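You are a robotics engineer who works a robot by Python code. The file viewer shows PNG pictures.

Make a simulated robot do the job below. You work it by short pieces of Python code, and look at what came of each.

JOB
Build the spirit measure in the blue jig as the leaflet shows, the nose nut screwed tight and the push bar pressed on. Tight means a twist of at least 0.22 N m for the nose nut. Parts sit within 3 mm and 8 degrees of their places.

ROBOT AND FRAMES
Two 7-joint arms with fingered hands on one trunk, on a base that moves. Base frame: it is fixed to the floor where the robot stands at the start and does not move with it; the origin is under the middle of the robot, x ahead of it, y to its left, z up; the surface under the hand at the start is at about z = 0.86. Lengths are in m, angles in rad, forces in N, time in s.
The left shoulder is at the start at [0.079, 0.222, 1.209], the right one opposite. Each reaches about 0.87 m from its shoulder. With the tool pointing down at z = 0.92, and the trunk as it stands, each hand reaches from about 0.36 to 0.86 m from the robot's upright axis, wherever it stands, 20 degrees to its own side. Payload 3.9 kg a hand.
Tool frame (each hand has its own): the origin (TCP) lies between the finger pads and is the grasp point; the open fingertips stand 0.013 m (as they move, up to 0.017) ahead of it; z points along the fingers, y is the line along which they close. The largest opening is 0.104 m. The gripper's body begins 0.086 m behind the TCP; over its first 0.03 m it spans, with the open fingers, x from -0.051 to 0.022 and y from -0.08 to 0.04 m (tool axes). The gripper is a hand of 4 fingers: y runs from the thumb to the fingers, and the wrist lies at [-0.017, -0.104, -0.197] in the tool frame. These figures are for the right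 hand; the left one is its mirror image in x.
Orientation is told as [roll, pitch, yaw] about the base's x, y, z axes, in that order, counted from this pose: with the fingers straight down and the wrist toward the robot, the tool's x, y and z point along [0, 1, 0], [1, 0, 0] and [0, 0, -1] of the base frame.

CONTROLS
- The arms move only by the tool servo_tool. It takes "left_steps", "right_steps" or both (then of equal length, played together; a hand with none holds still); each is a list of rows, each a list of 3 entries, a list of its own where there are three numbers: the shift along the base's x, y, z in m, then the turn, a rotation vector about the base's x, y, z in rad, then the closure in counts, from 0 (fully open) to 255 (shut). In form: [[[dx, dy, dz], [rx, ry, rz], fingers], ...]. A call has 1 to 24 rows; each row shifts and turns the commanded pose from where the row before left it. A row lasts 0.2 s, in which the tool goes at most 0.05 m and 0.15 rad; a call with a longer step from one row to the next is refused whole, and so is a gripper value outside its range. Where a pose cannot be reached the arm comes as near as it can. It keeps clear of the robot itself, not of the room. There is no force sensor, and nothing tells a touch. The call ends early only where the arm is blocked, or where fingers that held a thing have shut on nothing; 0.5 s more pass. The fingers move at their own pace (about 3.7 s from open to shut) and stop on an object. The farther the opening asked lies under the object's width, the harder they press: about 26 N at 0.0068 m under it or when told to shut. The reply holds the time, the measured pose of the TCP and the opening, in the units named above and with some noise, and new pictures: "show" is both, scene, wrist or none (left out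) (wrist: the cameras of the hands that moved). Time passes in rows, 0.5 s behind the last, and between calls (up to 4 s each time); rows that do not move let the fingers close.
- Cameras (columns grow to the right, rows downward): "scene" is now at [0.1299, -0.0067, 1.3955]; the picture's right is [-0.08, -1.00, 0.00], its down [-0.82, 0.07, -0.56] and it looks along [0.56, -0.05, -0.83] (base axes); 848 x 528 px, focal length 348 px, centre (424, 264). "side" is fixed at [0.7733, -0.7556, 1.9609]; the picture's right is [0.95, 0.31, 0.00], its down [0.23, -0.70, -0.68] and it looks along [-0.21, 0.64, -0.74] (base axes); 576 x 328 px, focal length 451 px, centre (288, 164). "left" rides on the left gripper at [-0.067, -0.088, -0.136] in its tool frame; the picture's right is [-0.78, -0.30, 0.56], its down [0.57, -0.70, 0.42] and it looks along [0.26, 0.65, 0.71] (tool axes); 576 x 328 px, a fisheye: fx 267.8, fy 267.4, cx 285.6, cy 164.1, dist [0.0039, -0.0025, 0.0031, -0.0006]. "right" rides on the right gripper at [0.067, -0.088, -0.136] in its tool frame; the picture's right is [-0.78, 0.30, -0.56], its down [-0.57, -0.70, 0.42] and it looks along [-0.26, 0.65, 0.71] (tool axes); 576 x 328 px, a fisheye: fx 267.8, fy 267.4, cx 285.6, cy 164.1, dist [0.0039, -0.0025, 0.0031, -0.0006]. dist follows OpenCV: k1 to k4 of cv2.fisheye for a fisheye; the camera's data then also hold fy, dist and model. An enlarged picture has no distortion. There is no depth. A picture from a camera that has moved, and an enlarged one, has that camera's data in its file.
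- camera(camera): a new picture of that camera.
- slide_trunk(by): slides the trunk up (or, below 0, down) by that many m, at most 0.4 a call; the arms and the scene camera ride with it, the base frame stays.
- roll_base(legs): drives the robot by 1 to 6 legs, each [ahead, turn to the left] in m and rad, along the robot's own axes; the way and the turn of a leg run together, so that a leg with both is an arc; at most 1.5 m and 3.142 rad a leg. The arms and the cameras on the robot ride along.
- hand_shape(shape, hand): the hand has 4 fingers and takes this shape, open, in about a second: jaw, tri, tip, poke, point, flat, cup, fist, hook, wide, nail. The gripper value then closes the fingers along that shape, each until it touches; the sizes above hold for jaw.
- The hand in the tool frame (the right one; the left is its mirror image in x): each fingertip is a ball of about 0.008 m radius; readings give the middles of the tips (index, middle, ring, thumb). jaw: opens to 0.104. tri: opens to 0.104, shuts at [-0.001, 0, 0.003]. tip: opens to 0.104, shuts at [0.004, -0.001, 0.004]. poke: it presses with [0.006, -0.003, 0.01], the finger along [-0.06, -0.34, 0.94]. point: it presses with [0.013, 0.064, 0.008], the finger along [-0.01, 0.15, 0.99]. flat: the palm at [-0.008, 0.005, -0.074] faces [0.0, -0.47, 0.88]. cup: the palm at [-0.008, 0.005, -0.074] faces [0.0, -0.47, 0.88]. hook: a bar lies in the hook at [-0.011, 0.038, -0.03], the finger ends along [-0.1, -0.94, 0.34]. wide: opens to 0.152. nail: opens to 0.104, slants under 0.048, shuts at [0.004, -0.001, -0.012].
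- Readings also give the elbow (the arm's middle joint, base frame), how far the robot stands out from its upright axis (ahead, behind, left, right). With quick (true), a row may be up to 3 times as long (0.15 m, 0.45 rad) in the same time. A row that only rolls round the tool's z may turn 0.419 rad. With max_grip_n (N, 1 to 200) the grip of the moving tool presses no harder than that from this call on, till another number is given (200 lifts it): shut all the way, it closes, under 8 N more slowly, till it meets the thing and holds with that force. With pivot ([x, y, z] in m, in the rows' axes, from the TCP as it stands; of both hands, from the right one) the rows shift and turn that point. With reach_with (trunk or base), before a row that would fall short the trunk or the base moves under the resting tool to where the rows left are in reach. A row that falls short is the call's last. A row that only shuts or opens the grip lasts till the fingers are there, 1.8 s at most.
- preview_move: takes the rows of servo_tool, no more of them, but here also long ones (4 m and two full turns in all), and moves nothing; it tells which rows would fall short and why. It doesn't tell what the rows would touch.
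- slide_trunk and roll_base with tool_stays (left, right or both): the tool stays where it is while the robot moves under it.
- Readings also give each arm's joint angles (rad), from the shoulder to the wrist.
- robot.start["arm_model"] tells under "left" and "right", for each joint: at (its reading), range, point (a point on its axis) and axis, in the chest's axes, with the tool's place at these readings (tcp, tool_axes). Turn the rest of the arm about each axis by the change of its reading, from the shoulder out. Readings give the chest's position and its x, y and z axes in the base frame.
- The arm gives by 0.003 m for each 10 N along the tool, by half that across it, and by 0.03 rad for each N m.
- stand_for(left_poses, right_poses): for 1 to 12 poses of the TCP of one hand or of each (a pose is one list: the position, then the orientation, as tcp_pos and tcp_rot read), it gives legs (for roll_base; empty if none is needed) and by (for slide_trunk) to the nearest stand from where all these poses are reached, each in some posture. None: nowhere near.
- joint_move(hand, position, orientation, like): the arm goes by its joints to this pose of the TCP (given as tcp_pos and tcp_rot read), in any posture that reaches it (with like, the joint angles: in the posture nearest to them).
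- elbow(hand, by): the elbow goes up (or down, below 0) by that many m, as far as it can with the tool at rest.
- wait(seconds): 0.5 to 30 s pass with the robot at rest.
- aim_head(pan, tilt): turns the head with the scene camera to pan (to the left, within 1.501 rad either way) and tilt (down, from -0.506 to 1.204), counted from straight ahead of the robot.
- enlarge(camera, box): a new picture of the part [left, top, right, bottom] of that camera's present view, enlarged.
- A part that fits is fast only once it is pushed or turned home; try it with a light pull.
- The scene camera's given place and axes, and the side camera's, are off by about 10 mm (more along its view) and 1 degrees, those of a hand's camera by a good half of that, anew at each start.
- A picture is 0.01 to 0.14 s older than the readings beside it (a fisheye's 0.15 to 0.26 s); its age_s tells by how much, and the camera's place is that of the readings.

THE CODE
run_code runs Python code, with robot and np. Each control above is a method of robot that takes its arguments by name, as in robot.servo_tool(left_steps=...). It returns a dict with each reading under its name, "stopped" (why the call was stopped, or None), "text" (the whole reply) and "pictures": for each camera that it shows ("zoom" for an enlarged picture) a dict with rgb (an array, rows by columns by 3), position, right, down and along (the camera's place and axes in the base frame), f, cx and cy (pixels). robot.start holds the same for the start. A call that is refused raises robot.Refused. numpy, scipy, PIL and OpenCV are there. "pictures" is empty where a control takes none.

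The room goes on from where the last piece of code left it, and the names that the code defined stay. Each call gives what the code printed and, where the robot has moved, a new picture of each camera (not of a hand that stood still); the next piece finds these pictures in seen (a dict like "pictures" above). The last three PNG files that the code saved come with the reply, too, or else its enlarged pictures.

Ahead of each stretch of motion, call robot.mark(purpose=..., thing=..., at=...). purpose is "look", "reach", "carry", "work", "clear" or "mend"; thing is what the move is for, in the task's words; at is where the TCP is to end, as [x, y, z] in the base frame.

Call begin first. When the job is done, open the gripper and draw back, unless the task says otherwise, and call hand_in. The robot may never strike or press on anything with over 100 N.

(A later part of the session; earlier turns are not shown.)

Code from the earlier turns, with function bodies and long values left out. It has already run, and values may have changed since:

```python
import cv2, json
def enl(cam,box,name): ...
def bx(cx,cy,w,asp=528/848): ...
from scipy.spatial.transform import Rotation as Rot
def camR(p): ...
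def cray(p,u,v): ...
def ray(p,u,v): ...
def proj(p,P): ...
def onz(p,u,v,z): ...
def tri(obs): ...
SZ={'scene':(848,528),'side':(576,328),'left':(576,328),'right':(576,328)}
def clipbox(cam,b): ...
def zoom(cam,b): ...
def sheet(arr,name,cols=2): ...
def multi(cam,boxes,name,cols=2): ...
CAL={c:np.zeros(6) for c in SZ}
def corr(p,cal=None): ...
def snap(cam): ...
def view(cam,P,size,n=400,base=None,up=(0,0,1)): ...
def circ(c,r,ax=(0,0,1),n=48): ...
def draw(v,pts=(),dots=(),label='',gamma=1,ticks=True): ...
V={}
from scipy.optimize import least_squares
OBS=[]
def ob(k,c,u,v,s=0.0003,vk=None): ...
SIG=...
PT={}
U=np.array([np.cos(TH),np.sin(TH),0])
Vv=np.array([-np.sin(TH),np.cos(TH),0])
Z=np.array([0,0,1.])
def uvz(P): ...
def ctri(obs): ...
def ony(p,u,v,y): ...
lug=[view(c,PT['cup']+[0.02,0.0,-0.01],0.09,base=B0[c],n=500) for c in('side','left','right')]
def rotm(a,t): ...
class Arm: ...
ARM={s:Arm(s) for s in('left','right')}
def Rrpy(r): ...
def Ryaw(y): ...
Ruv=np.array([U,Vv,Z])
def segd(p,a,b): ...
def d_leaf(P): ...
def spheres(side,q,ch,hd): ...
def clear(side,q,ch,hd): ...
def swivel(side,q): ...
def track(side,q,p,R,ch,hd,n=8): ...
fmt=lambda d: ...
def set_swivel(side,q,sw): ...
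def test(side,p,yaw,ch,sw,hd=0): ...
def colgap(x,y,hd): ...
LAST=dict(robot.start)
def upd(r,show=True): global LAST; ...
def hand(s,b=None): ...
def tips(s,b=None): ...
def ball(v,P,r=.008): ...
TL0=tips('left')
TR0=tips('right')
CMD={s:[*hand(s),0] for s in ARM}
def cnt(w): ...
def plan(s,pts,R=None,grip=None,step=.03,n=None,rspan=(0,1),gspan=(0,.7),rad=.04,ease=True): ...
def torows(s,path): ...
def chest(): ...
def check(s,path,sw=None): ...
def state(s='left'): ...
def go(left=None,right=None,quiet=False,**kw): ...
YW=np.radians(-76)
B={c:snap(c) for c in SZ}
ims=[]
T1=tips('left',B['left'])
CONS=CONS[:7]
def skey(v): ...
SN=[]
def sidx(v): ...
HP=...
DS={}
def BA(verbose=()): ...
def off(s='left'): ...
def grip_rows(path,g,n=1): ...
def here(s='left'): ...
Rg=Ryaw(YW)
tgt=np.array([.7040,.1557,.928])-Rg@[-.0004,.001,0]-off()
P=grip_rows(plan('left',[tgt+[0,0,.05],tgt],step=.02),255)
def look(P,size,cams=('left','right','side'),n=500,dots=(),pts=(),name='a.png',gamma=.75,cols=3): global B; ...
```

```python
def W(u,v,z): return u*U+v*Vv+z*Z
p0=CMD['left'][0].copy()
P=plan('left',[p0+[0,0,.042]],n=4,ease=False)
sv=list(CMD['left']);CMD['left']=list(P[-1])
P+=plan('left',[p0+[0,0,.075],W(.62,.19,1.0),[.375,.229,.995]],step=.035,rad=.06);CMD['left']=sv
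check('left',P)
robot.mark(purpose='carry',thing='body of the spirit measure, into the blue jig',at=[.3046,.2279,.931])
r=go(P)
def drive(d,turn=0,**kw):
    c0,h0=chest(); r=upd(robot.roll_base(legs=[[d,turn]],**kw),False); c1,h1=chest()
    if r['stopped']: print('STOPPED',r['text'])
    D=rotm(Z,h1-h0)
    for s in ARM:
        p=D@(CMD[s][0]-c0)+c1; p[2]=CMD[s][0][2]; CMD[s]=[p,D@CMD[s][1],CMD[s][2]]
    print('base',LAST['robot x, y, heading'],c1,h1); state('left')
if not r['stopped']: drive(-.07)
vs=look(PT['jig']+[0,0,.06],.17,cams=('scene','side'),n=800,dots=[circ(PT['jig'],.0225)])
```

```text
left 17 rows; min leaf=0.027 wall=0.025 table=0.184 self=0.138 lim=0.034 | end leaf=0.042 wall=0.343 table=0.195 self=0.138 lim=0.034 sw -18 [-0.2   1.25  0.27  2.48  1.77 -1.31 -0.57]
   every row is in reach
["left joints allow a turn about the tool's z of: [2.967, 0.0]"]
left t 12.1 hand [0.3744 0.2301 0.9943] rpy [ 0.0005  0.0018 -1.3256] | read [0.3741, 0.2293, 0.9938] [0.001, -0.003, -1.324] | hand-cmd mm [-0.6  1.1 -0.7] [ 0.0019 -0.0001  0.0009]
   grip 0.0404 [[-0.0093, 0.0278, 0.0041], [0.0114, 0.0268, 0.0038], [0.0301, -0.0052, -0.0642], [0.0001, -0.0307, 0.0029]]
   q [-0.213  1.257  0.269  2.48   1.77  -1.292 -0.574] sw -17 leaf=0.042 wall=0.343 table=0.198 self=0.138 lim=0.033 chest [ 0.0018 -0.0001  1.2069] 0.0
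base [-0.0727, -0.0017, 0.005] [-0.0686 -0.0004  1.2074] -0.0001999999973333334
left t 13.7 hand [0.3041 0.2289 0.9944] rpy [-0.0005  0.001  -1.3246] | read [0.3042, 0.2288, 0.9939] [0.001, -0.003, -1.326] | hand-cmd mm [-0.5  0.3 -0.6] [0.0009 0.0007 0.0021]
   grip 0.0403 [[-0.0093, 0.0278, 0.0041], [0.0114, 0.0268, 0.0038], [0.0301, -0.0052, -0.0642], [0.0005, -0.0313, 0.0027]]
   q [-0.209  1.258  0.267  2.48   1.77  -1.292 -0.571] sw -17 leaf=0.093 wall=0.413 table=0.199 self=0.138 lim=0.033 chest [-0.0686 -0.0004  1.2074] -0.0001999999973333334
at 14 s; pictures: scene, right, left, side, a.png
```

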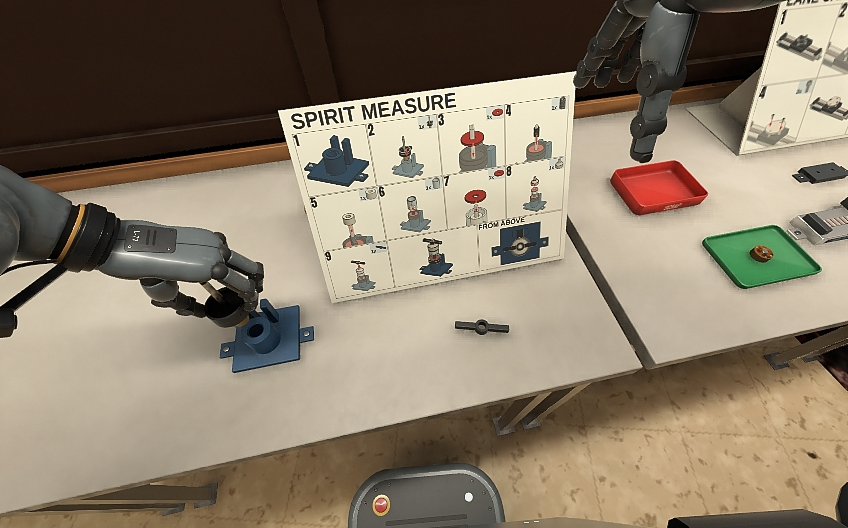

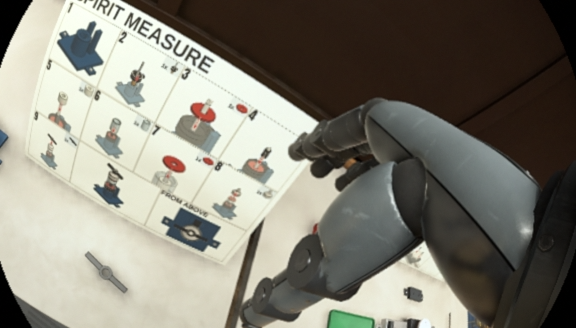

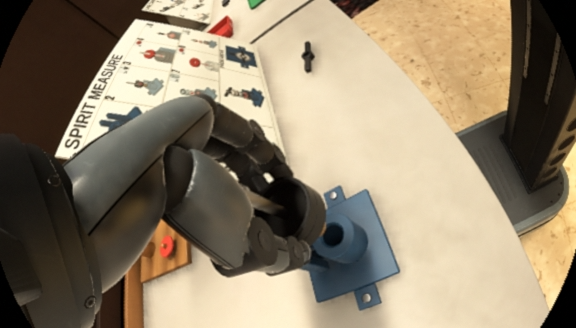

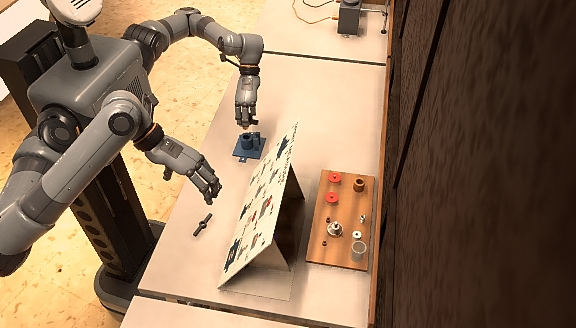

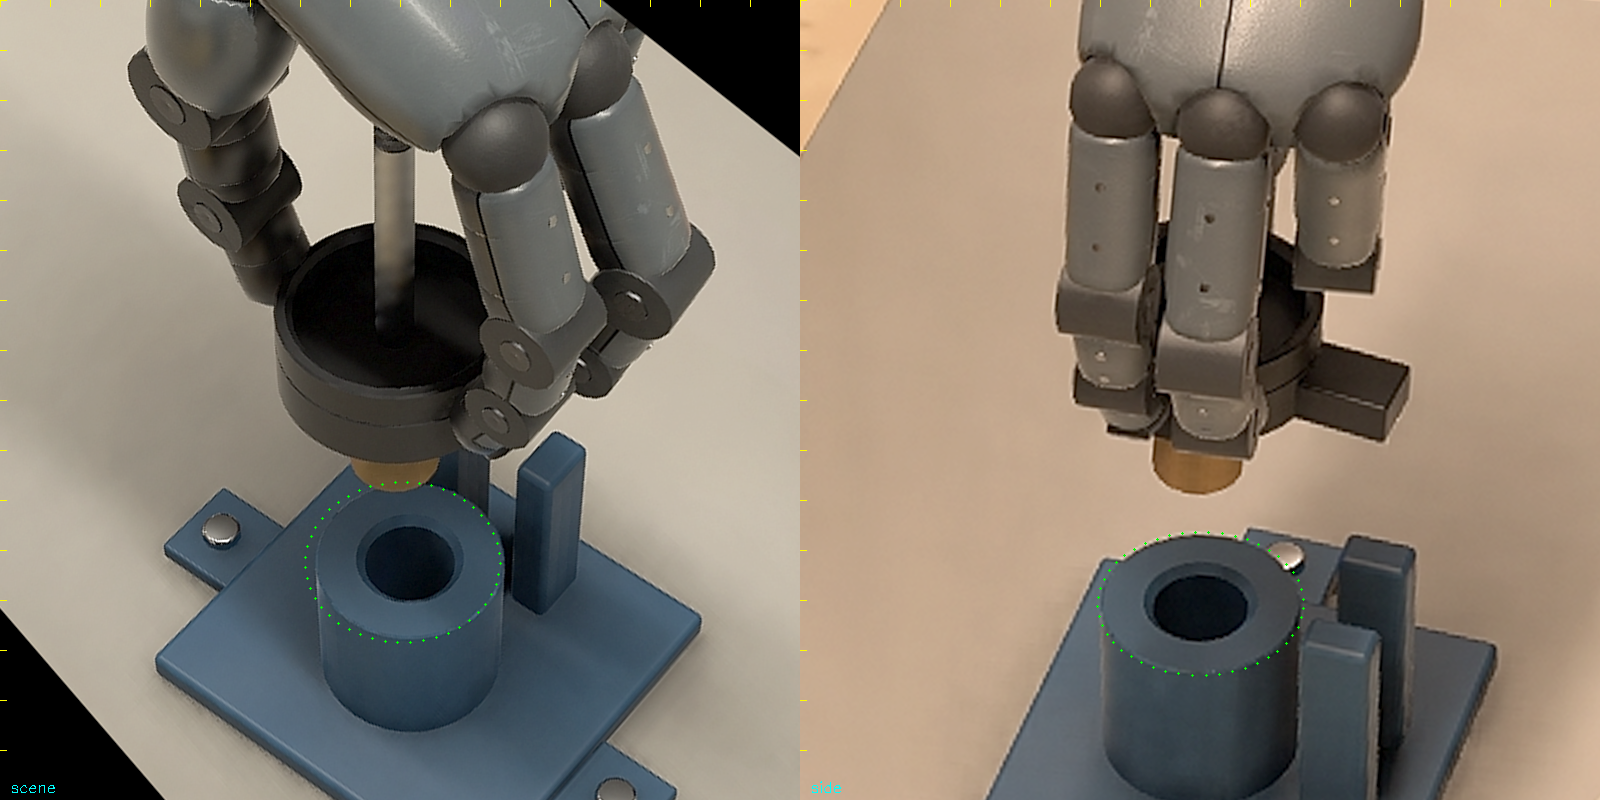

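```python
from scipy.ndimage import map_coordinates, gaussian_filter
def localize(vs,P,uvs):
    out=[]
    for v,uv in zip(vs,uvs):
        v=dict(v)
        if uv is not None:
            o,d=ray(corr(v),*uv); sh=(P-o)-d*((P-o)@d); v['position']=v['position']+sh; v['sh']=sh; print(' local',v['cam'],np.round(sh*1000,1))
        out.append(v)
    return out
def cpts(c,x,z,r,ang):
    ax=np.array([x[3],x[4],1.]);ax/=np.linalg.norm(ax);C=x[:3]+z*ax;a=c['position']-C;a-=ax*(a@ax);a/=np.linalg.norm(a);b=np.cross(ax,a);t=np.radians(ang)
    return C+r*(np.outer(np.cos(t),a)+np.outer(np.sin(t),b))   # 0 = towards camera, +90 = picture right
def edgefit(vs,arcs,x0,ws=(1.2,.8,.5,.4),tilt=.05,sr=.0003,sp=(.01,.01,.01),name='a.png',gamma=.7,extra=None,cols=3):
    # arcs: (z,r,{view index:[(a0,a1),...]})
    cs=[corr(v) for v in vs];G_=[gaussian_filter((v['rgb']/255.)**.6,(1,1,0)) for v in vs]
    x=np.r_[x0,np.zeros(5-len(x0)),[a[1] for a in arcs]];xi=x.copy()
    for w in ws:
        M=[]
        for k,(z,r,d) in enumerate(arcs):
            for i,rg in d.items():
                ang=np.concatenate([np.arange(a,b+.1,5) for a,b in rg]);u=proj(cs[i],cpts(cs[i],x,z,x[5+k],ang));t=proj(cs[i],cpts(cs[i],x,z,x[5+k],ang+.5))-u;t/=np.linalg.norm(t,axis=1)[:,None];nr=np.c_[t[:,1],-t[:,0]]
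                sc=cs[i]['f']/np.linalg.norm(x[:3]-cs[i]['position'])/1000;s=np.arange(-w*sc-1,w*sc+1.01,.25)
                pr_=0
                for dt in(-1.5,0,1.5):
                    Q=u[:,None]+s[None,:,None]*nr[:,None]+dt*t[:,None]-.5
                    pr_=pr_+np.stack([map_coordinates(G_[i][...,ch],[Q[...,1],Q[...,0]],order=3 if False else 1,mode='nearest') for ch in range(3)],-1)/3
                g=np.linalg.norm(pr_[:,6:]-pr_[:,:-6],axis=-1);j=g.argmax(1);ok=(j>0)&(j<g.shape[1]-1)&(g.max(1)>.012)
                if ok.sum()>1: M.append((k,i,ang[ok],(u+s[3:-3][j][:,None]*nr)[ok],nr[ok],sc))
        def res(x): return np.concatenate([((proj(cs[i],cpts(cs[i],x,arcs[k][0],x[5+k],a))-e)*nr).sum(1)/sc/.15 for k,i,a,e,nr,sc in M]+[(x[3:5]-xi[3:5])/tilt,(x[5:]-xi[5:])/sr,(x[:3]-xi[:3])/np.array(sp)])
        nd=sum(len(m[2]) for m in M)
        def rr(x):
            r=res(x);r[:nd]=np.sign(r[:nd])*np.sqrt(np.log1p(r[:nd]**2))*.5;return r
        so=least_squares(rr,x,x_scale=.001);x=so.x
    sd=np.sqrt(np.diag(np.linalg.inv(so.jac.T@so.jac)));r=res(x)[:nd]
    print('fit',x[:3],'tilt',x[3:5],'r',np.round(x[5:]*1000,2),'sd',np.round(sd[:5]*1000,2),'inliers',(abs(r)<1.5).sum(),'/',nd)
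    if name:
        ims=[draw(v,label=v['cam'],gamma=gamma,dots=extra(x) if extra else ()) for v in vs];o=0
        for k,i,a,e,nr,sc in M:
            for u,ri in zip(proj(cs[i],cpts(cs[i],x,arcs[k][0],x[5+k],a)),r[o:o+len(a)]): cv2.circle(ims[i],(int(u[0]),int(u[1])),1,(255,255,0) if abs(ri)<1.5 else (255,0,255),-1)
            o+=len(a)
        sheet(ims,name,cols)
    return x
vj=look(PT['jig'],.07,cams=('scene','side','left'),n=600,name='b.png',pts=[PT['jig']])
hp,hR=hand('left')
vb=[view(c,hp+[.004,0,-.012],.095,base=B[c],n=600) for c in('scene','side','left')]
sheet([draw(v,gamma=.55) for v in vb],'a.png',3)
```

```text
at 14 s; pictures: b.png, a.png
```

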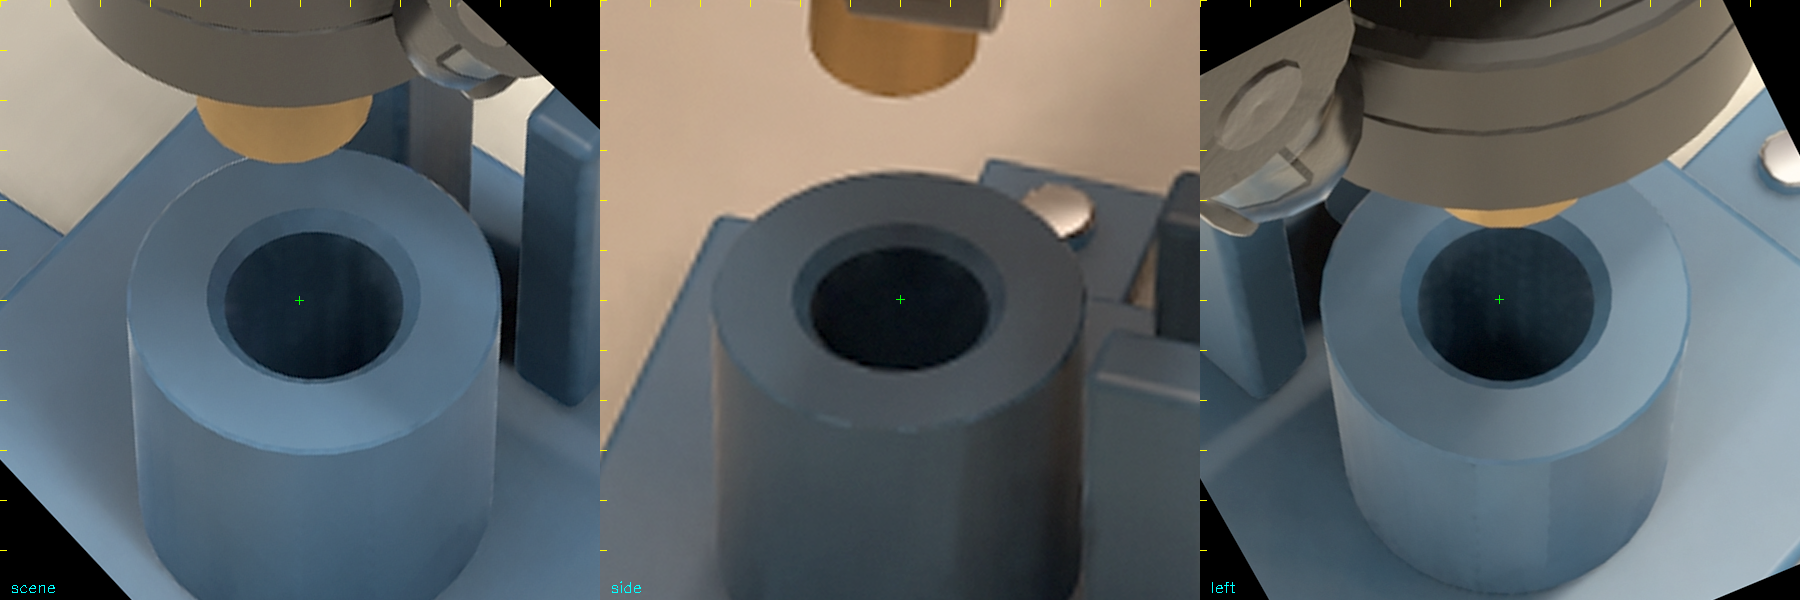

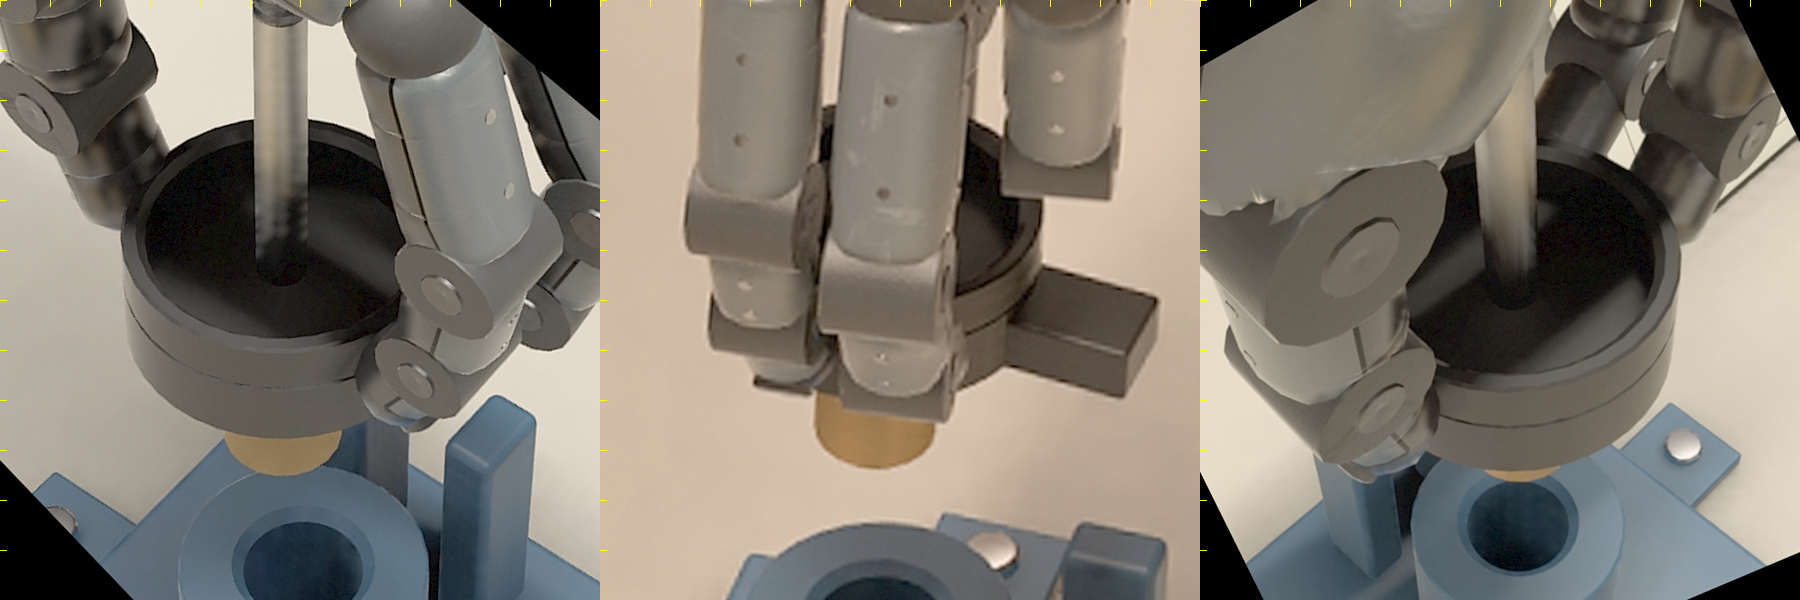

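```python
def shifted(vs,ref):
    d={v['cam']:v.get('sh',np.zeros(3)) for v in ref}; return [dict(v,position=v['position']+d.get(v['cam'],0)) for v in vs]
JIG=PT['jig'].copy()
for v,uv in zip(vj,[(314,296),(299,297),(306,298)]): OBS.append(('jig',v,*uv,.0002))
lj=localize(vj,JIG,[(314,296),(299,297),(306,298)])
lb=shifted(vb,lj)
x0=np.r_[JIG[:2]+[-.002,.0026],hp[2]+.0035]
arcs=[(-.0003,.025,{0:[(-125,-90),(170,215)],2:[(75,115),(140,170)]}),(-.010,.025,{0:[(-70,20)],2:[(-25,60)],1:[(40,70)]}),(-.023,.025,{0:[(-80,20)],2:[(-25,70)]}),(-.047,.01,{0:[(-60,60)],1:[(-80,80)],2:[(-35,35)]})]
for z,r_,d in arcs[2:]:
    print(z,[proj(corr(v),cpts(corr(v),np.r_[x0,0,0],z,r_,np.array([0.]))) for v in lb])
print([proj(corr(v),cpts(corr(v),np.r_[x0,0,0],-.01,.025,np.array([0.]))) for v in lb])
xb=edgefit(lb,arcs,x0,ws=(1.5,1,.6,.4))
for nm,u,v,dz in[('topL',1159-600,298,-.0105),('topR',1126-600,355,-.0105),('botR',1123-600,398,-.023)]: print(nm,uvz(onz(corr(lb[1]),u,v,xb[2]+dz)-xb[:3]))
```

```text
local scene [-1.4  0.9 -0.3]
 local side [ 0.2 -0.2 -0.3]
 local left [ 0.3  0.7 -0.1]
-0.023 [array([281.9135, 466.4403]), array([272.8527, 423.4596]), array([315.3608, 491.0319])]
-0.047 [array([282.2512, 479.5248]), array([273.1593, 469.6701]), array([315.4991, 484.0372])]
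[array([280.6025, 415.6421]), array([272.4478, 362.4427]), array([316.2847, 444.3324])]
fit [0.3025 0.23   0.9981] tilt [-0.0148 -0.0142] r [25.01 25.16 24.99  9.85] sd [0.16 0.19 0.18 4.41 5.66] inliers 88 / 104
topL [ 0.0462  0.0053 -0.0105]
topR [ 0.0452 -0.009  -0.0105]
botR [ 0.0438 -0.0056 -0.023 ]
at 14 s; pictures: a.png
```

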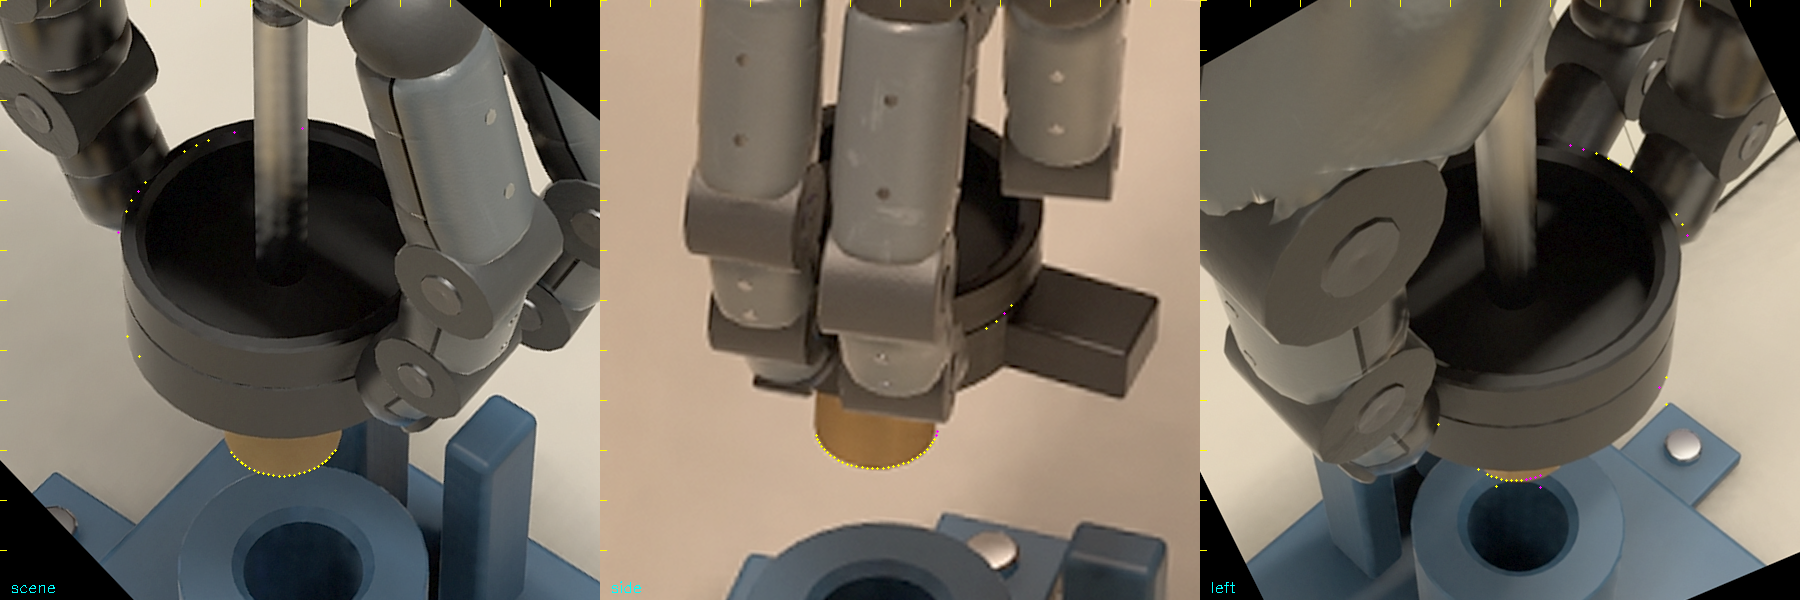

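```python
def manfit(vs,circs,x0,lines=(),tilt=.2,verbose=True):
    # circs: (z,sz,r,sr,{view:[(u,v)...]}) ; lines: (r,sr,{view:[(u,v)..]}) silhouette of a coaxial cylinder
    cs=[corr(v) for v in vs];n=len(circs);N=vs[0]['rgb'].shape[0]
    xi=np.r_[x0,np.zeros(5-len(x0)),[c[0] for c in circs],[c[2] for c in circs],[l[0] for l in lines]]
    sg=np.r_[.05,.05,.05,tilt,tilt,[max(c[1],1e-6) for c in circs],[max(c[3],1e-6) for c in circs],[l[1] for l in lines]]
    RC=[(k,*ray(cs[i],u%N,v%N)) for k,c in enumerate(circs) for i,L in c[4].items() for u,v in L]
    RL=[(k,*ray(cs[i],u%N,v%N)) for k,c in enumerate(lines) for i,L in c[2].items() for u,v in L]
    def res(x):
        ax=np.array([x[3],x[4],1.]);ax/=np.linalg.norm(ax);r=[]
        for k,o,d in RC:
            C=x[:3]+x[5+k]*ax;Q=o+d*((C-o)@ax)/(d@ax)-C;q=np.linalg.norm(Q)
            if circs[k][2]==0: r+=list(np.cross(C-o,d));continue
            nn=np.cross(np.cross(ax,Q/q),d);nn/=np.linalg.norm(nn);r.append((q-x[5+n+k])*abs(nn@Q/q))
        for k,o,d in RL:
            nn=np.cross(ax,d);nn/=np.linalg.norm(nn);r.append(abs((o-x[:3])@nn)-x[5+2*n+k])
        return np.r_[np.array(r)/.0002,(x-xi)/sg]
    so=least_squares(res,xi,x_scale=.001,loss='soft_l1',f_scale=2);x=so.x;sd=np.sqrt(np.diag(np.linalg.inv(so.jac.T@so.jac)))
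    if verbose: print('fit',x[:3],'tilt',x[3:5],'z',np.round(1000*x[5:5+n],1),'r',np.round(1000*x[5+n:],2),'sd',np.round(1000*sd[:5],2),'\n res',np.round(so.fun[:-len(x)]*.2,1))
    return x
def axc(x,z,r,n=60):
    ax=np.array([x[3],x[4],1.]);ax/=np.linalg.norm(ax);return circ(x[:3]+z*ax,r,ax,n)
xb=manfit(lb,[(0,0,.025,.0003,{0:[(122,235),(225,126),(330,124),(355,133),(170,152)],2:[(481,255),(350,141),(420,163),(463,207)],1:[(442,212)]}),
 (-.01,.002,.025,.0002,{0:[(280,388),(200,373),(150,339),(350,378)],2:[(310,428),(400,413),(450,369),(245,412)],1:[(400,318)]}),
 (-.022,.003,.025,.0002,{0:[(280,437),(200,421),(160,392),(350,425)],2:[(315,472),(400,457),(445,415),(245,452)],1:[(385,378)]}),
 (-.047,.01,.01,.0005,{0:[(282,475),(240,460),(325,461)],2:[(322,482),(350,475),(295,476)],1:[(275,467),(216,430),(335,430)]})],x0,
 [(.004,.0001,{0:[(253,40),(308,40),(256,240),(307,240)],2:[(275,140),(335,100),(286,285),(336,285)]})])
sheet([draw(v,gamma=.6,dots=[axc(xb,xb[5+k],xb[9+k]) for k in range(4)]+[ball(v,t,.0073) for t in tips('left')[[0,1,3]]]) for v in lb],'a.png',3)
print('hand',hp,'rim in tool',hR.T@(xb[:3]-hp))
```

```text
fit [0.3043 0.2313 0.9987] tilt [0.0323 0.0122] z [ -0.   -7.3 -18.8 -47.7] r [24.84 25.13 25.1   9.73  3.95] sd [0.07 0.07 0.22 2.53 2.68] 
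 res [-0.3  0.1  0.1 -0.1  0.   0.1 -0.4  0.1 -0.2  0.1 -0.5 -0.2 -0.2 -0.2  0.4  1.2  0.3 -0.5  0.4 -0.2 -0.1 -0.4 -0.2  0.4  1.3  0.4 -0.9  0.2 -0.  -0.2  0.1
  0.2  0.7 -0.3 -0.1 -0.2  0.   0.1 -0.  -0.1  0.  -0.1  0.1 -0.4  0. ]
hand [0.3041 0.2289 0.9944] rim in tool [ 0.0008 -0.0022 -0.0044]
at 14 s; pictures: a.png
```

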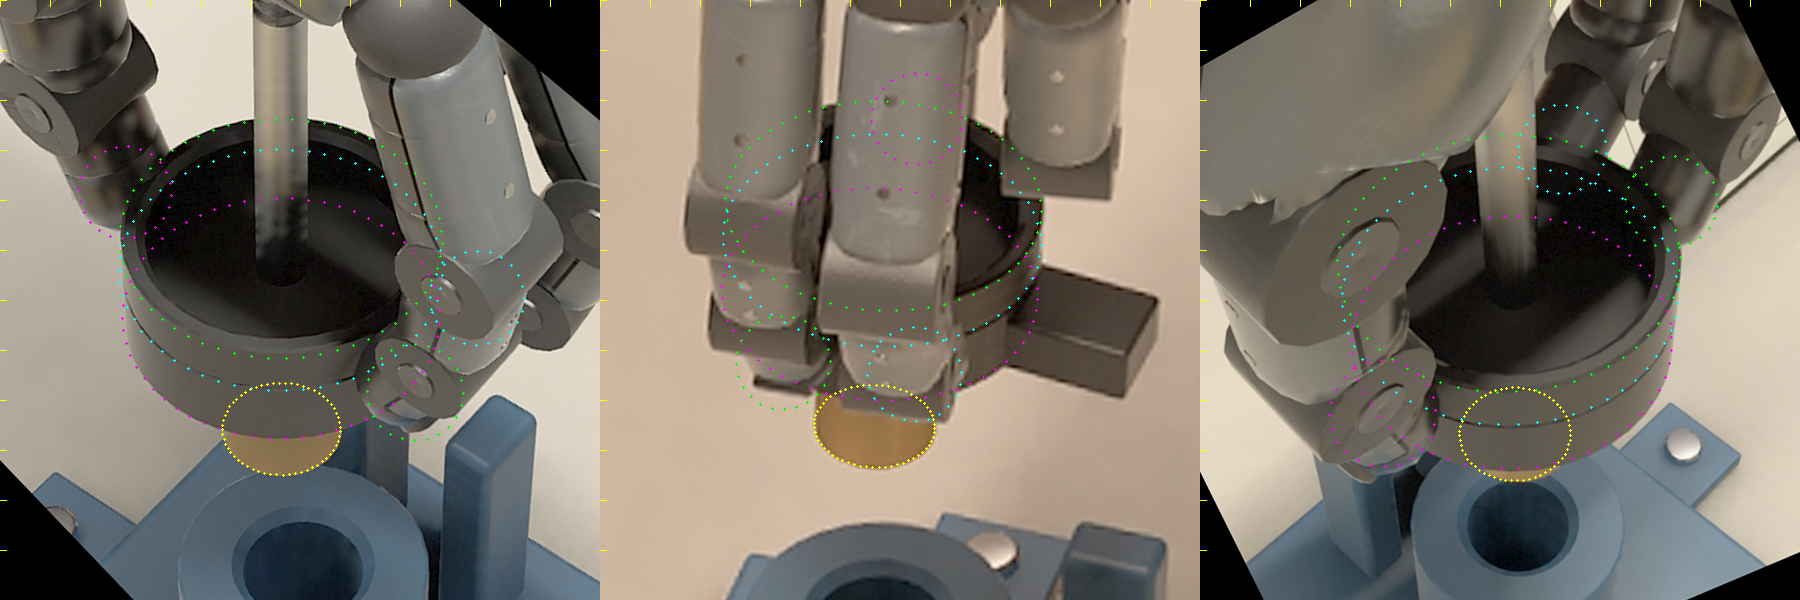

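```python
def axis_of(x): a=np.array([x[3],x[4],1.]); return a/np.linalg.norm(a)
def Rup(x): return Rot.from_rotvec(np.cross(axis_of(x),Z)).as_matrix()
def onplane(v,uv,x,z):
    o,d=ray(corr(v),*uv);ax=axis_of(x);C=x[:3]+z*ax;return o+d*((C-o)@ax)/(d@ax)
vl=shifted([view('side',xb[:3]+U*.033-[0,0,.013],.05,base=B['side'],n=600),view('scene',xb[:3]+U*.033-[0,0,.013],.06,base=B['scene'],n=600),view('side',JIG+U*.036+[0,0,.012],.05,base=B['side'],n=600)],lj)
def boxpts(lo,hi,n=8):
    o=[]
    for k in range(3):
        for a in(0,1):
            for b in(0,1):
                for t in np.linspace(0,1,n):
                    s=[a,b];s.insert(k,t);o.append(np.array(lo)+np.array(s)*(np.array(hi)-lo))
    return np.array(o)
lugbox=xb[:3]+boxpts([.024,-.008,-.0188],[.044,.008,-.009])@Ruv@Rup(xb)
posts=np.vstack([JIG+boxpts([.028,.0086,-.02],[.044,.0186,.0127])@Ruv,JIG+boxpts([.028,-.0186,-.02],[.044,-.0086,.0127])@Ruv])
sheet([draw(v,gamma=.6,dots=[lugbox,posts,axc(xb,-.0073,.025),axc(xb,-.0188,.025)]) for v in vl],'a.png',3)
for nm,u,v,dz in[('topL',1159-600,298,-.009),('topR',1126-600,355,-.009),('botR',1123-600,398,-.0188),('rootbotR',1004-600,364,-.0188),('roottopL',1044-600,266,-.009)]: print(nm,uvz(Rup(xb)@(onplane(lb[1],(u,v),xb,dz)-xb[:3])))
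```

```text
topL [ 0.0447  0.0037 -0.009 ]
topR [ 0.0438 -0.0107 -0.009 ]
botR [ 0.0436 -0.0101 -0.0188]
rootbotR [ 0.0236 -0.009  -0.0188]
roottopL [ 0.0254  0.0047 -0.009 ]
at 14 s; pictures: a.png
```

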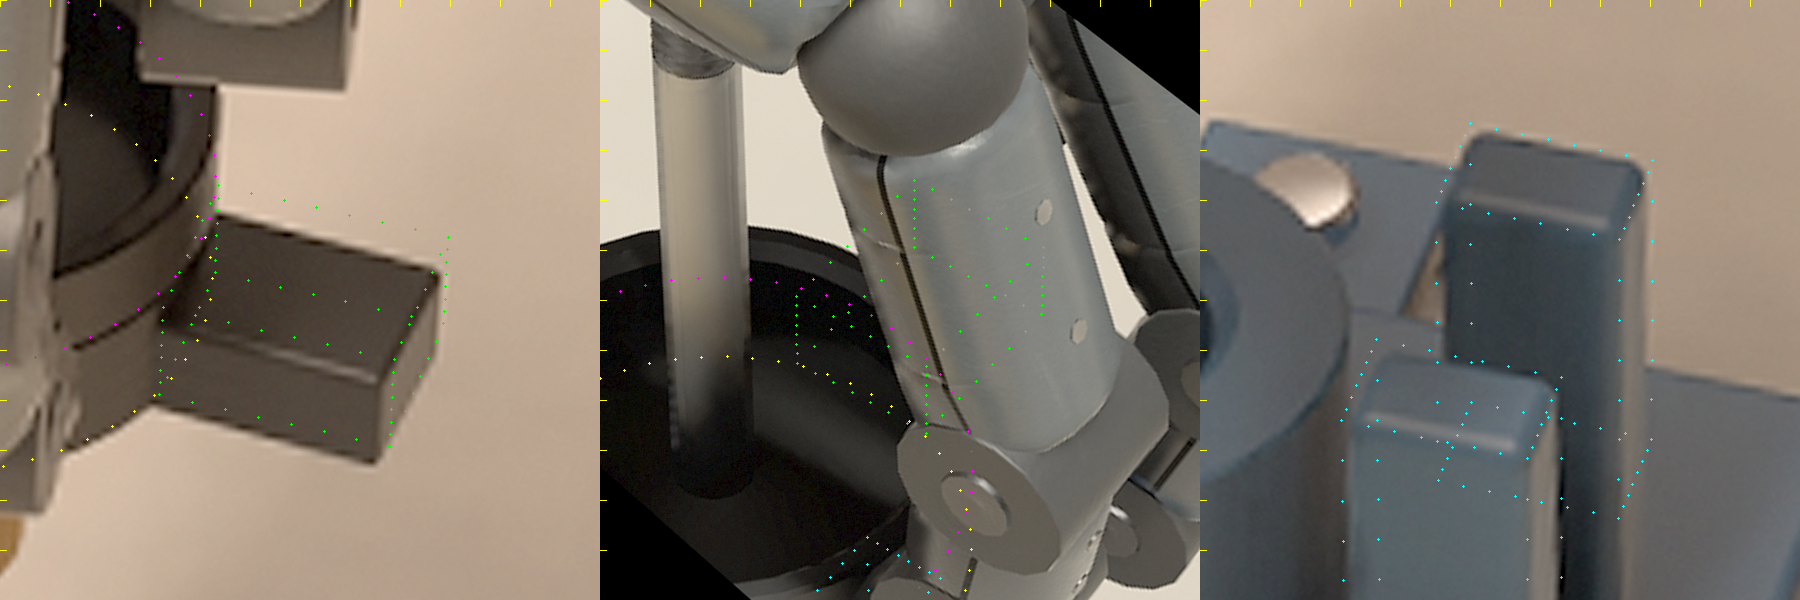

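```python
xc=manfit(lug,[(0,0,.025,.0003,{0:[(2,212),(276,212),(90,113),(185,115),(240,143)],1:[(642,298),(930,300),(720,205),(850,203),(900,236)],2:[(1018,255),(1303,255),(1100,170),(1220,172)]}),
 (-.008,.002,.025,.0002,{0:[(140,345),(60,327),(220,326)],1:[(786,448),(700,424),(870,426)],2:[(1161,386),(1080,367),(1240,368)]}),
 (-.02,.003,.025,.0002,{0:[(140,388),(60,369),(220,368)],1:[(786,485),(700,460),(870,462)],2:[(1161,435),(1080,416),(1240,417)]})],PT['cup'],
 [(.004,.0001,{0:[(113,60),(159,60)],1:[(762,150),(810,150)],2:[(1134,60),(1182,60)]})],tilt=.003)
for k in('lugL','lugR'): print(k,uvz(PT[k]-xc[:3]))
vg=view('side',np.array([0.7036,0.1552,0.931+.015]),.13,n=700,base=B['side'])
for dz in(-.009,-.01):
  for v,L in[(lug[0],[(376,204),(381,262),(384,298)]),(vg,[(579,399),(583,455),(582,490)])]:
    print(dz,[uvz(onplane(v,uv,xc,z)-xc[:3]) for uv,z in zip(L,(dz,dz,dz-.01))])
sheet([draw(v,gamma=.6,dots=[axc(xc,xc[5+k],xc[8+k]) for k in range(3)]+[xc[:3]+boxpts([.024,-.008,-.0188],[.044,.008,-.009])@Ruv]) for v in lug],'a.png',3)
```

```text
fit [0.7036 0.1544 0.9314] tilt [ 0.0054 -0.0036] z [ -0.   -7.6 -19.3] r [24.61 25.17 25.08  3.96] sd [0.09 0.08 0.21 2.8  2.51] 
 res [-0.6  0.2  0.3 -0.1 -0.1 -0.2  0.5 -0.7 -0.2  0.  -0.2  0.3  0.4  0.1 -0.3 -0.4  0.   0.7  0.2  0.7  0.1 -0.5 -0.1 -0.1 -0.3  0.   0.4 -0.   0.4  0.1 -0.4
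 -0.  -0.1  0.2 -0.3  0.1 -0.1  0. ]
lugL [ 0.0435  0.0085 -0.0111]
lugR [ 0.043  -0.0066 -0.0104]
-0.009 [array([ 0.0434,  0.0067, -0.0092]), array([ 0.0431, -0.0071, -0.0092]), array([ 0.0438, -0.007 , -0.0192])]
-0.009 [array([ 0.0436,  0.0075, -0.0092]), array([ 0.0434, -0.0065, -0.0092]), array([ 0.0435, -0.0066, -0.0192])]
-0.01 [array([ 0.0434,  0.0076, -0.0102]), array([ 0.0432, -0.0062, -0.0102]), array([ 0.0439, -0.0061, -0.0202])]
-0.01 [array([ 0.0437,  0.0084, -0.0102]), array([ 0.0435, -0.0056, -0.0102]), array([ 0.0436, -0.0057, -0.0202])]
at 14 s; pictures: a.png
```

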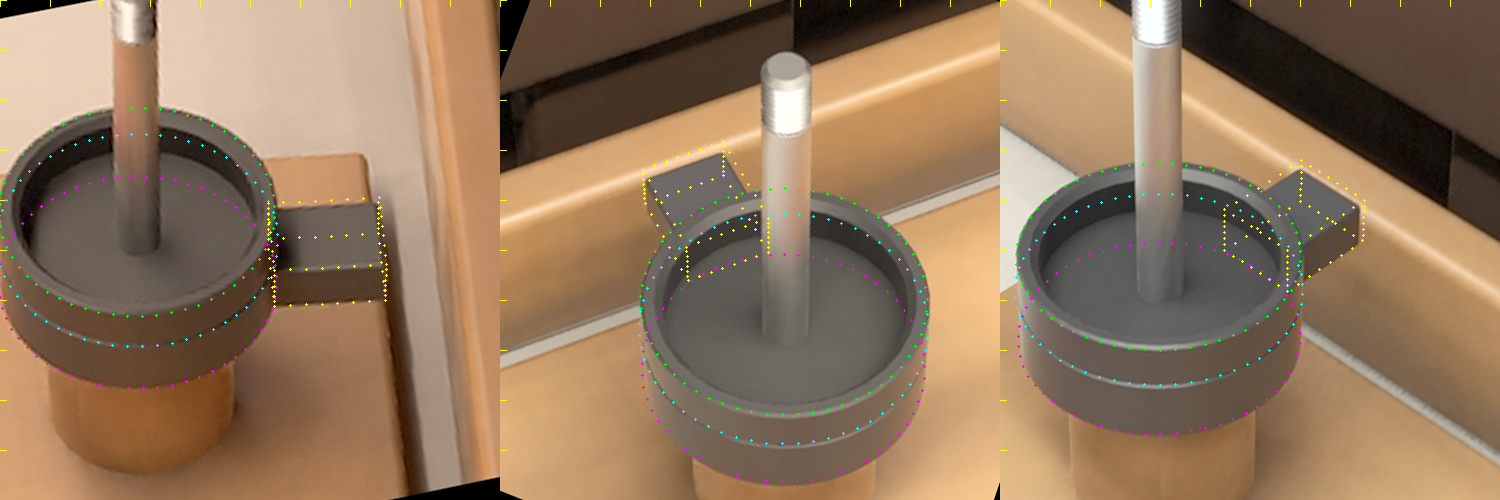

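```python
def goal_for(x,target,dyaw=0,s='left',H=None):
    hp,hR=H or hand(s); D=rotm(Z,dyaw)@Rup(x)
    return np.array(target)+D@(hp-x[:3]),D@hR     # wanted measured hand pose
def cmd_for(p,R,s='left'):
    hp,hR=hand(s); return CMD[s][0]+(p-hp),R@hR.T@CMD[s][1]
HB=hand('left')
gp,gR=goal_for(xb,np.r_[JIG[:2],.9475],np.radians(3.5))
cp,cR=cmd_for(gp,gR)
P=plan('left',[cp+[0,0,.025],cp],cR,step=.008,rspan=(0,.45),rad=.008);check('left',P)
for X in(-.11,-.125,-.14):
    ch=np.array([X,0,1.207]);print(X)
    for p,y in[(np.r_[JIG[:2],1.01],-50),(np.r_[JIG[:2],1.01],-72),(np.r_[PT['w1'][:2],.892],-50),(np.r_[PT['w1'][:2],.892],-60),(np.r_[PT['w1'][:2],.892],-70)]:
        q,ok=track('left',np.array(LAST['left_joint angles']),p,Ryaw(np.radians(y)),ch,0);print('  ',p,y,ok,fmt(clear('left',q,ch,0)),round(q[3],2))
```

```text
no ik at [0.3051 0.2257 0.9695]
  no ik at [0.3052 0.2254 0.9621]
left 8 rows; min leaf=0.070 wall=0.415 table=0.192 self=0.131 lim=0.000 | end leaf=0.070 wall=0.422 table=0.192 self=0.133 lim=0.010 sw -15 [-0.29  1.24  0.13  2.5   1.56 -1.15 -0.56]
   every row is in reach
-0.11
   [0.3046 0.2279 1.01  ] -50 False leaf=0.094 wall=0.411 table=0.216 self=0.132 lim=0.000 2.51
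   [0.3046 0.2279 1.01  ] -72 True leaf=0.098 wall=0.420 table=0.210 self=0.157 lim=0.133 2.38
   [0.6241 0.1648 0.892 ] -50 True leaf=0.015 wall=0.103 table=0.171 self=0.253 lim=0.961 1.03
   [0.6241 0.1648 0.892 ] -60 True leaf=0.033 wall=0.106 table=0.171 self=0.258 lim=0.827 0.86
   [0.6241 0.1648 0.892 ] -70 True leaf=0.050 wall=0.109 table=0.171 self=0.262 lim=0.520 0.55
-0.125
   [0.3046 0.2279 1.01  ] -50 True leaf=0.094 wall=0.413 table=0.219 self=0.140 lim=0.040 2.47
   [0.3046 0.2279 1.01  ] -72 True leaf=0.098 wall=0.420 table=0.211 self=0.166 lim=0.180 2.33
   [0.6241 0.1648 0.892 ] -50 True leaf=0.015 wall=0.103 table=0.171 self=0.256 lim=0.848 0.88
   [0.6241 0.1648 0.892 ] -60 True leaf=0.033 wall=0.106 table=0.171 self=0.260 lim=0.595 0.63
   [0.6241 0.1648 0.892 ] -70 False leaf=0.046 wall=0.125 table=0.171 self=0.255 lim=0.080 0.12
-0.14
   [0.3046 0.2279 1.01  ] -50 True leaf=0.094 wall=0.413 table=0.221 self=0.149 lim=0.087 2.43
   [0.3046 0.2279 1.01  ] -72 True leaf=0.098 wall=0.420 table=0.210 self=0.176 lim=0.229 2.28
   [0.6241 0.1648 0.892 ] -50 True leaf=0.015 wall=0.103 table=0.171 self=0.258 lim=0.634 0.67
   [0.6241 0.1648 0.892 ] -60 False leaf=0.032 wall=0.118 table=0.170 self=0.255 lim=0.113 0.15
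   [0.6241 0.1648 0.892 ] -70 False leaf=0.032 wall=0.140 table=0.171 self=0.261 lim=0.545 0.58
at 14 s; pictures: scene, side
```

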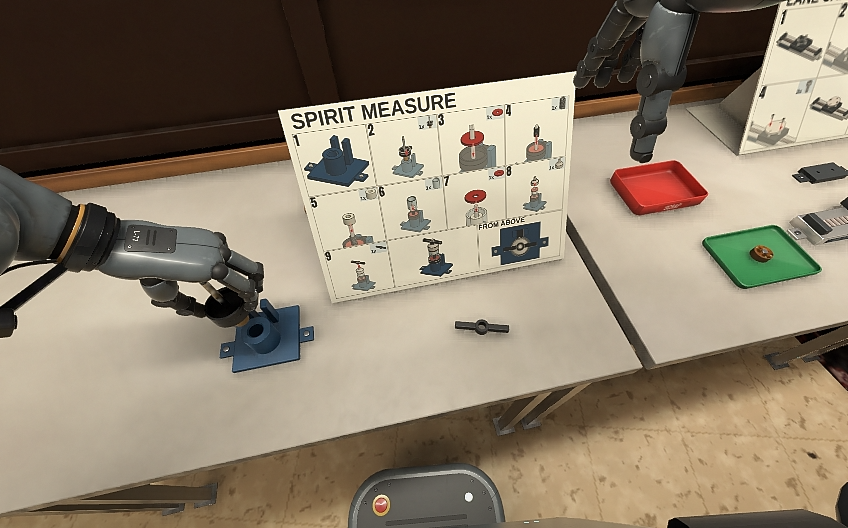

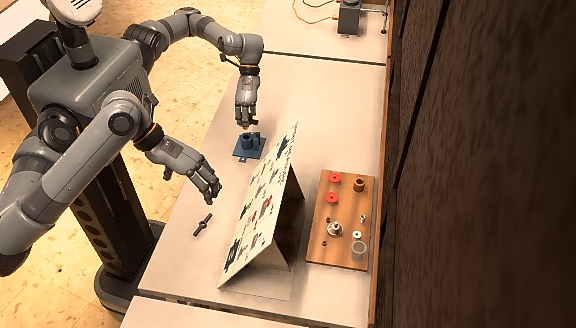

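```python
def drive(d,turn=0,stay=None):
    c0,h0=chest(); H0={s:hand(s) for s in ARM}
    r=upd(robot.roll_base(legs=[[float(d),float(turn)]],**({'tool_stays':stay} if stay else {})),False); c1,h1=chest()
    if r['stopped']: print('STOPPED',r['text'])
    for s in ARM:
        p,R=hand(s); CMD[s]=[CMD[s][0]+p-H0[s][0],R@H0[s][1].T@CMD[s][1],CMD[s][2]]
    print('base',LAST['robot x, y, heading'],c1,round(h1,4)); return r
robot.mark(purpose='carry',thing='body of the spirit measure, into the blue jig',at=[.3046,.2279,.929])
drive(-.045,stay='left')
gp,gR=goal_for(xb,np.r_[JIG[:2],.9125+.0485+.003],np.radians(3.5),H=HB)
cp,cR=cmd_for(gp,gR)
r=go(plan('left',[cp],cR,n=5))
def held(x,H0,s='left'):
    p,R=hand(s);D=R@H0[1].T;a=D@axis_of(x);y=x.copy();y[:3]=p+D@(x[:3]-H0[0]);y[3:5]=a[:2]/a[2];return y
x1=held(xb,HB);print(x1[:5],JIG)
vs=look(JIG+[0.006,0,.028],.105,cams=('scene','side','left'),n=600,gamma=.55,dots=[circ(JIG,.0217),axc(x1,-.0477,.0097),axc(x1,-.0073,.025),x1[:3]+boxpts([.024,-.0075,-.0193],[.0438,.0075,-.0093])@Ruv])
```

```text
base [-0.1161, 0.0013, -0.002] [-0.1154 -0.0004  1.2069] -0.0004
["left joints allow a turn about the tool's z of: [3.142, -0.349]"]
left t 17.0 hand [0.3034 0.225  0.9593] rpy [ 0.0351  0.0082 -1.2618] | read [0.3042, 0.2252, 0.9587] [0.034, 0.007, -1.264] | hand-cmd mm [-1.8 -0.3 -0.9] [0.0042 0.0004 0.0037]
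   grip 0.0399 [[-0.0093, 0.0278, 0.0041], [0.0114, 0.0268, 0.0038], [0.0301, -0.0052, -0.0642], [0.0004, -0.0313, 0.0028]]
   q [-0.054  1.271 -0.005  2.384  1.604 -1.171 -0.539] sw -15 leaf=0.077 wall=0.425 table=0.194 self=0.156 lim=0.129 chest [-0.1148 -0.001   1.2059] -0.00039999997866666876
[ 0.3033  0.2273  0.9637 -0.0003 -0.0034] [0.3046 0.2279 0.9125]
at 17 s; pictures: scene, right, left, side, a.png
```

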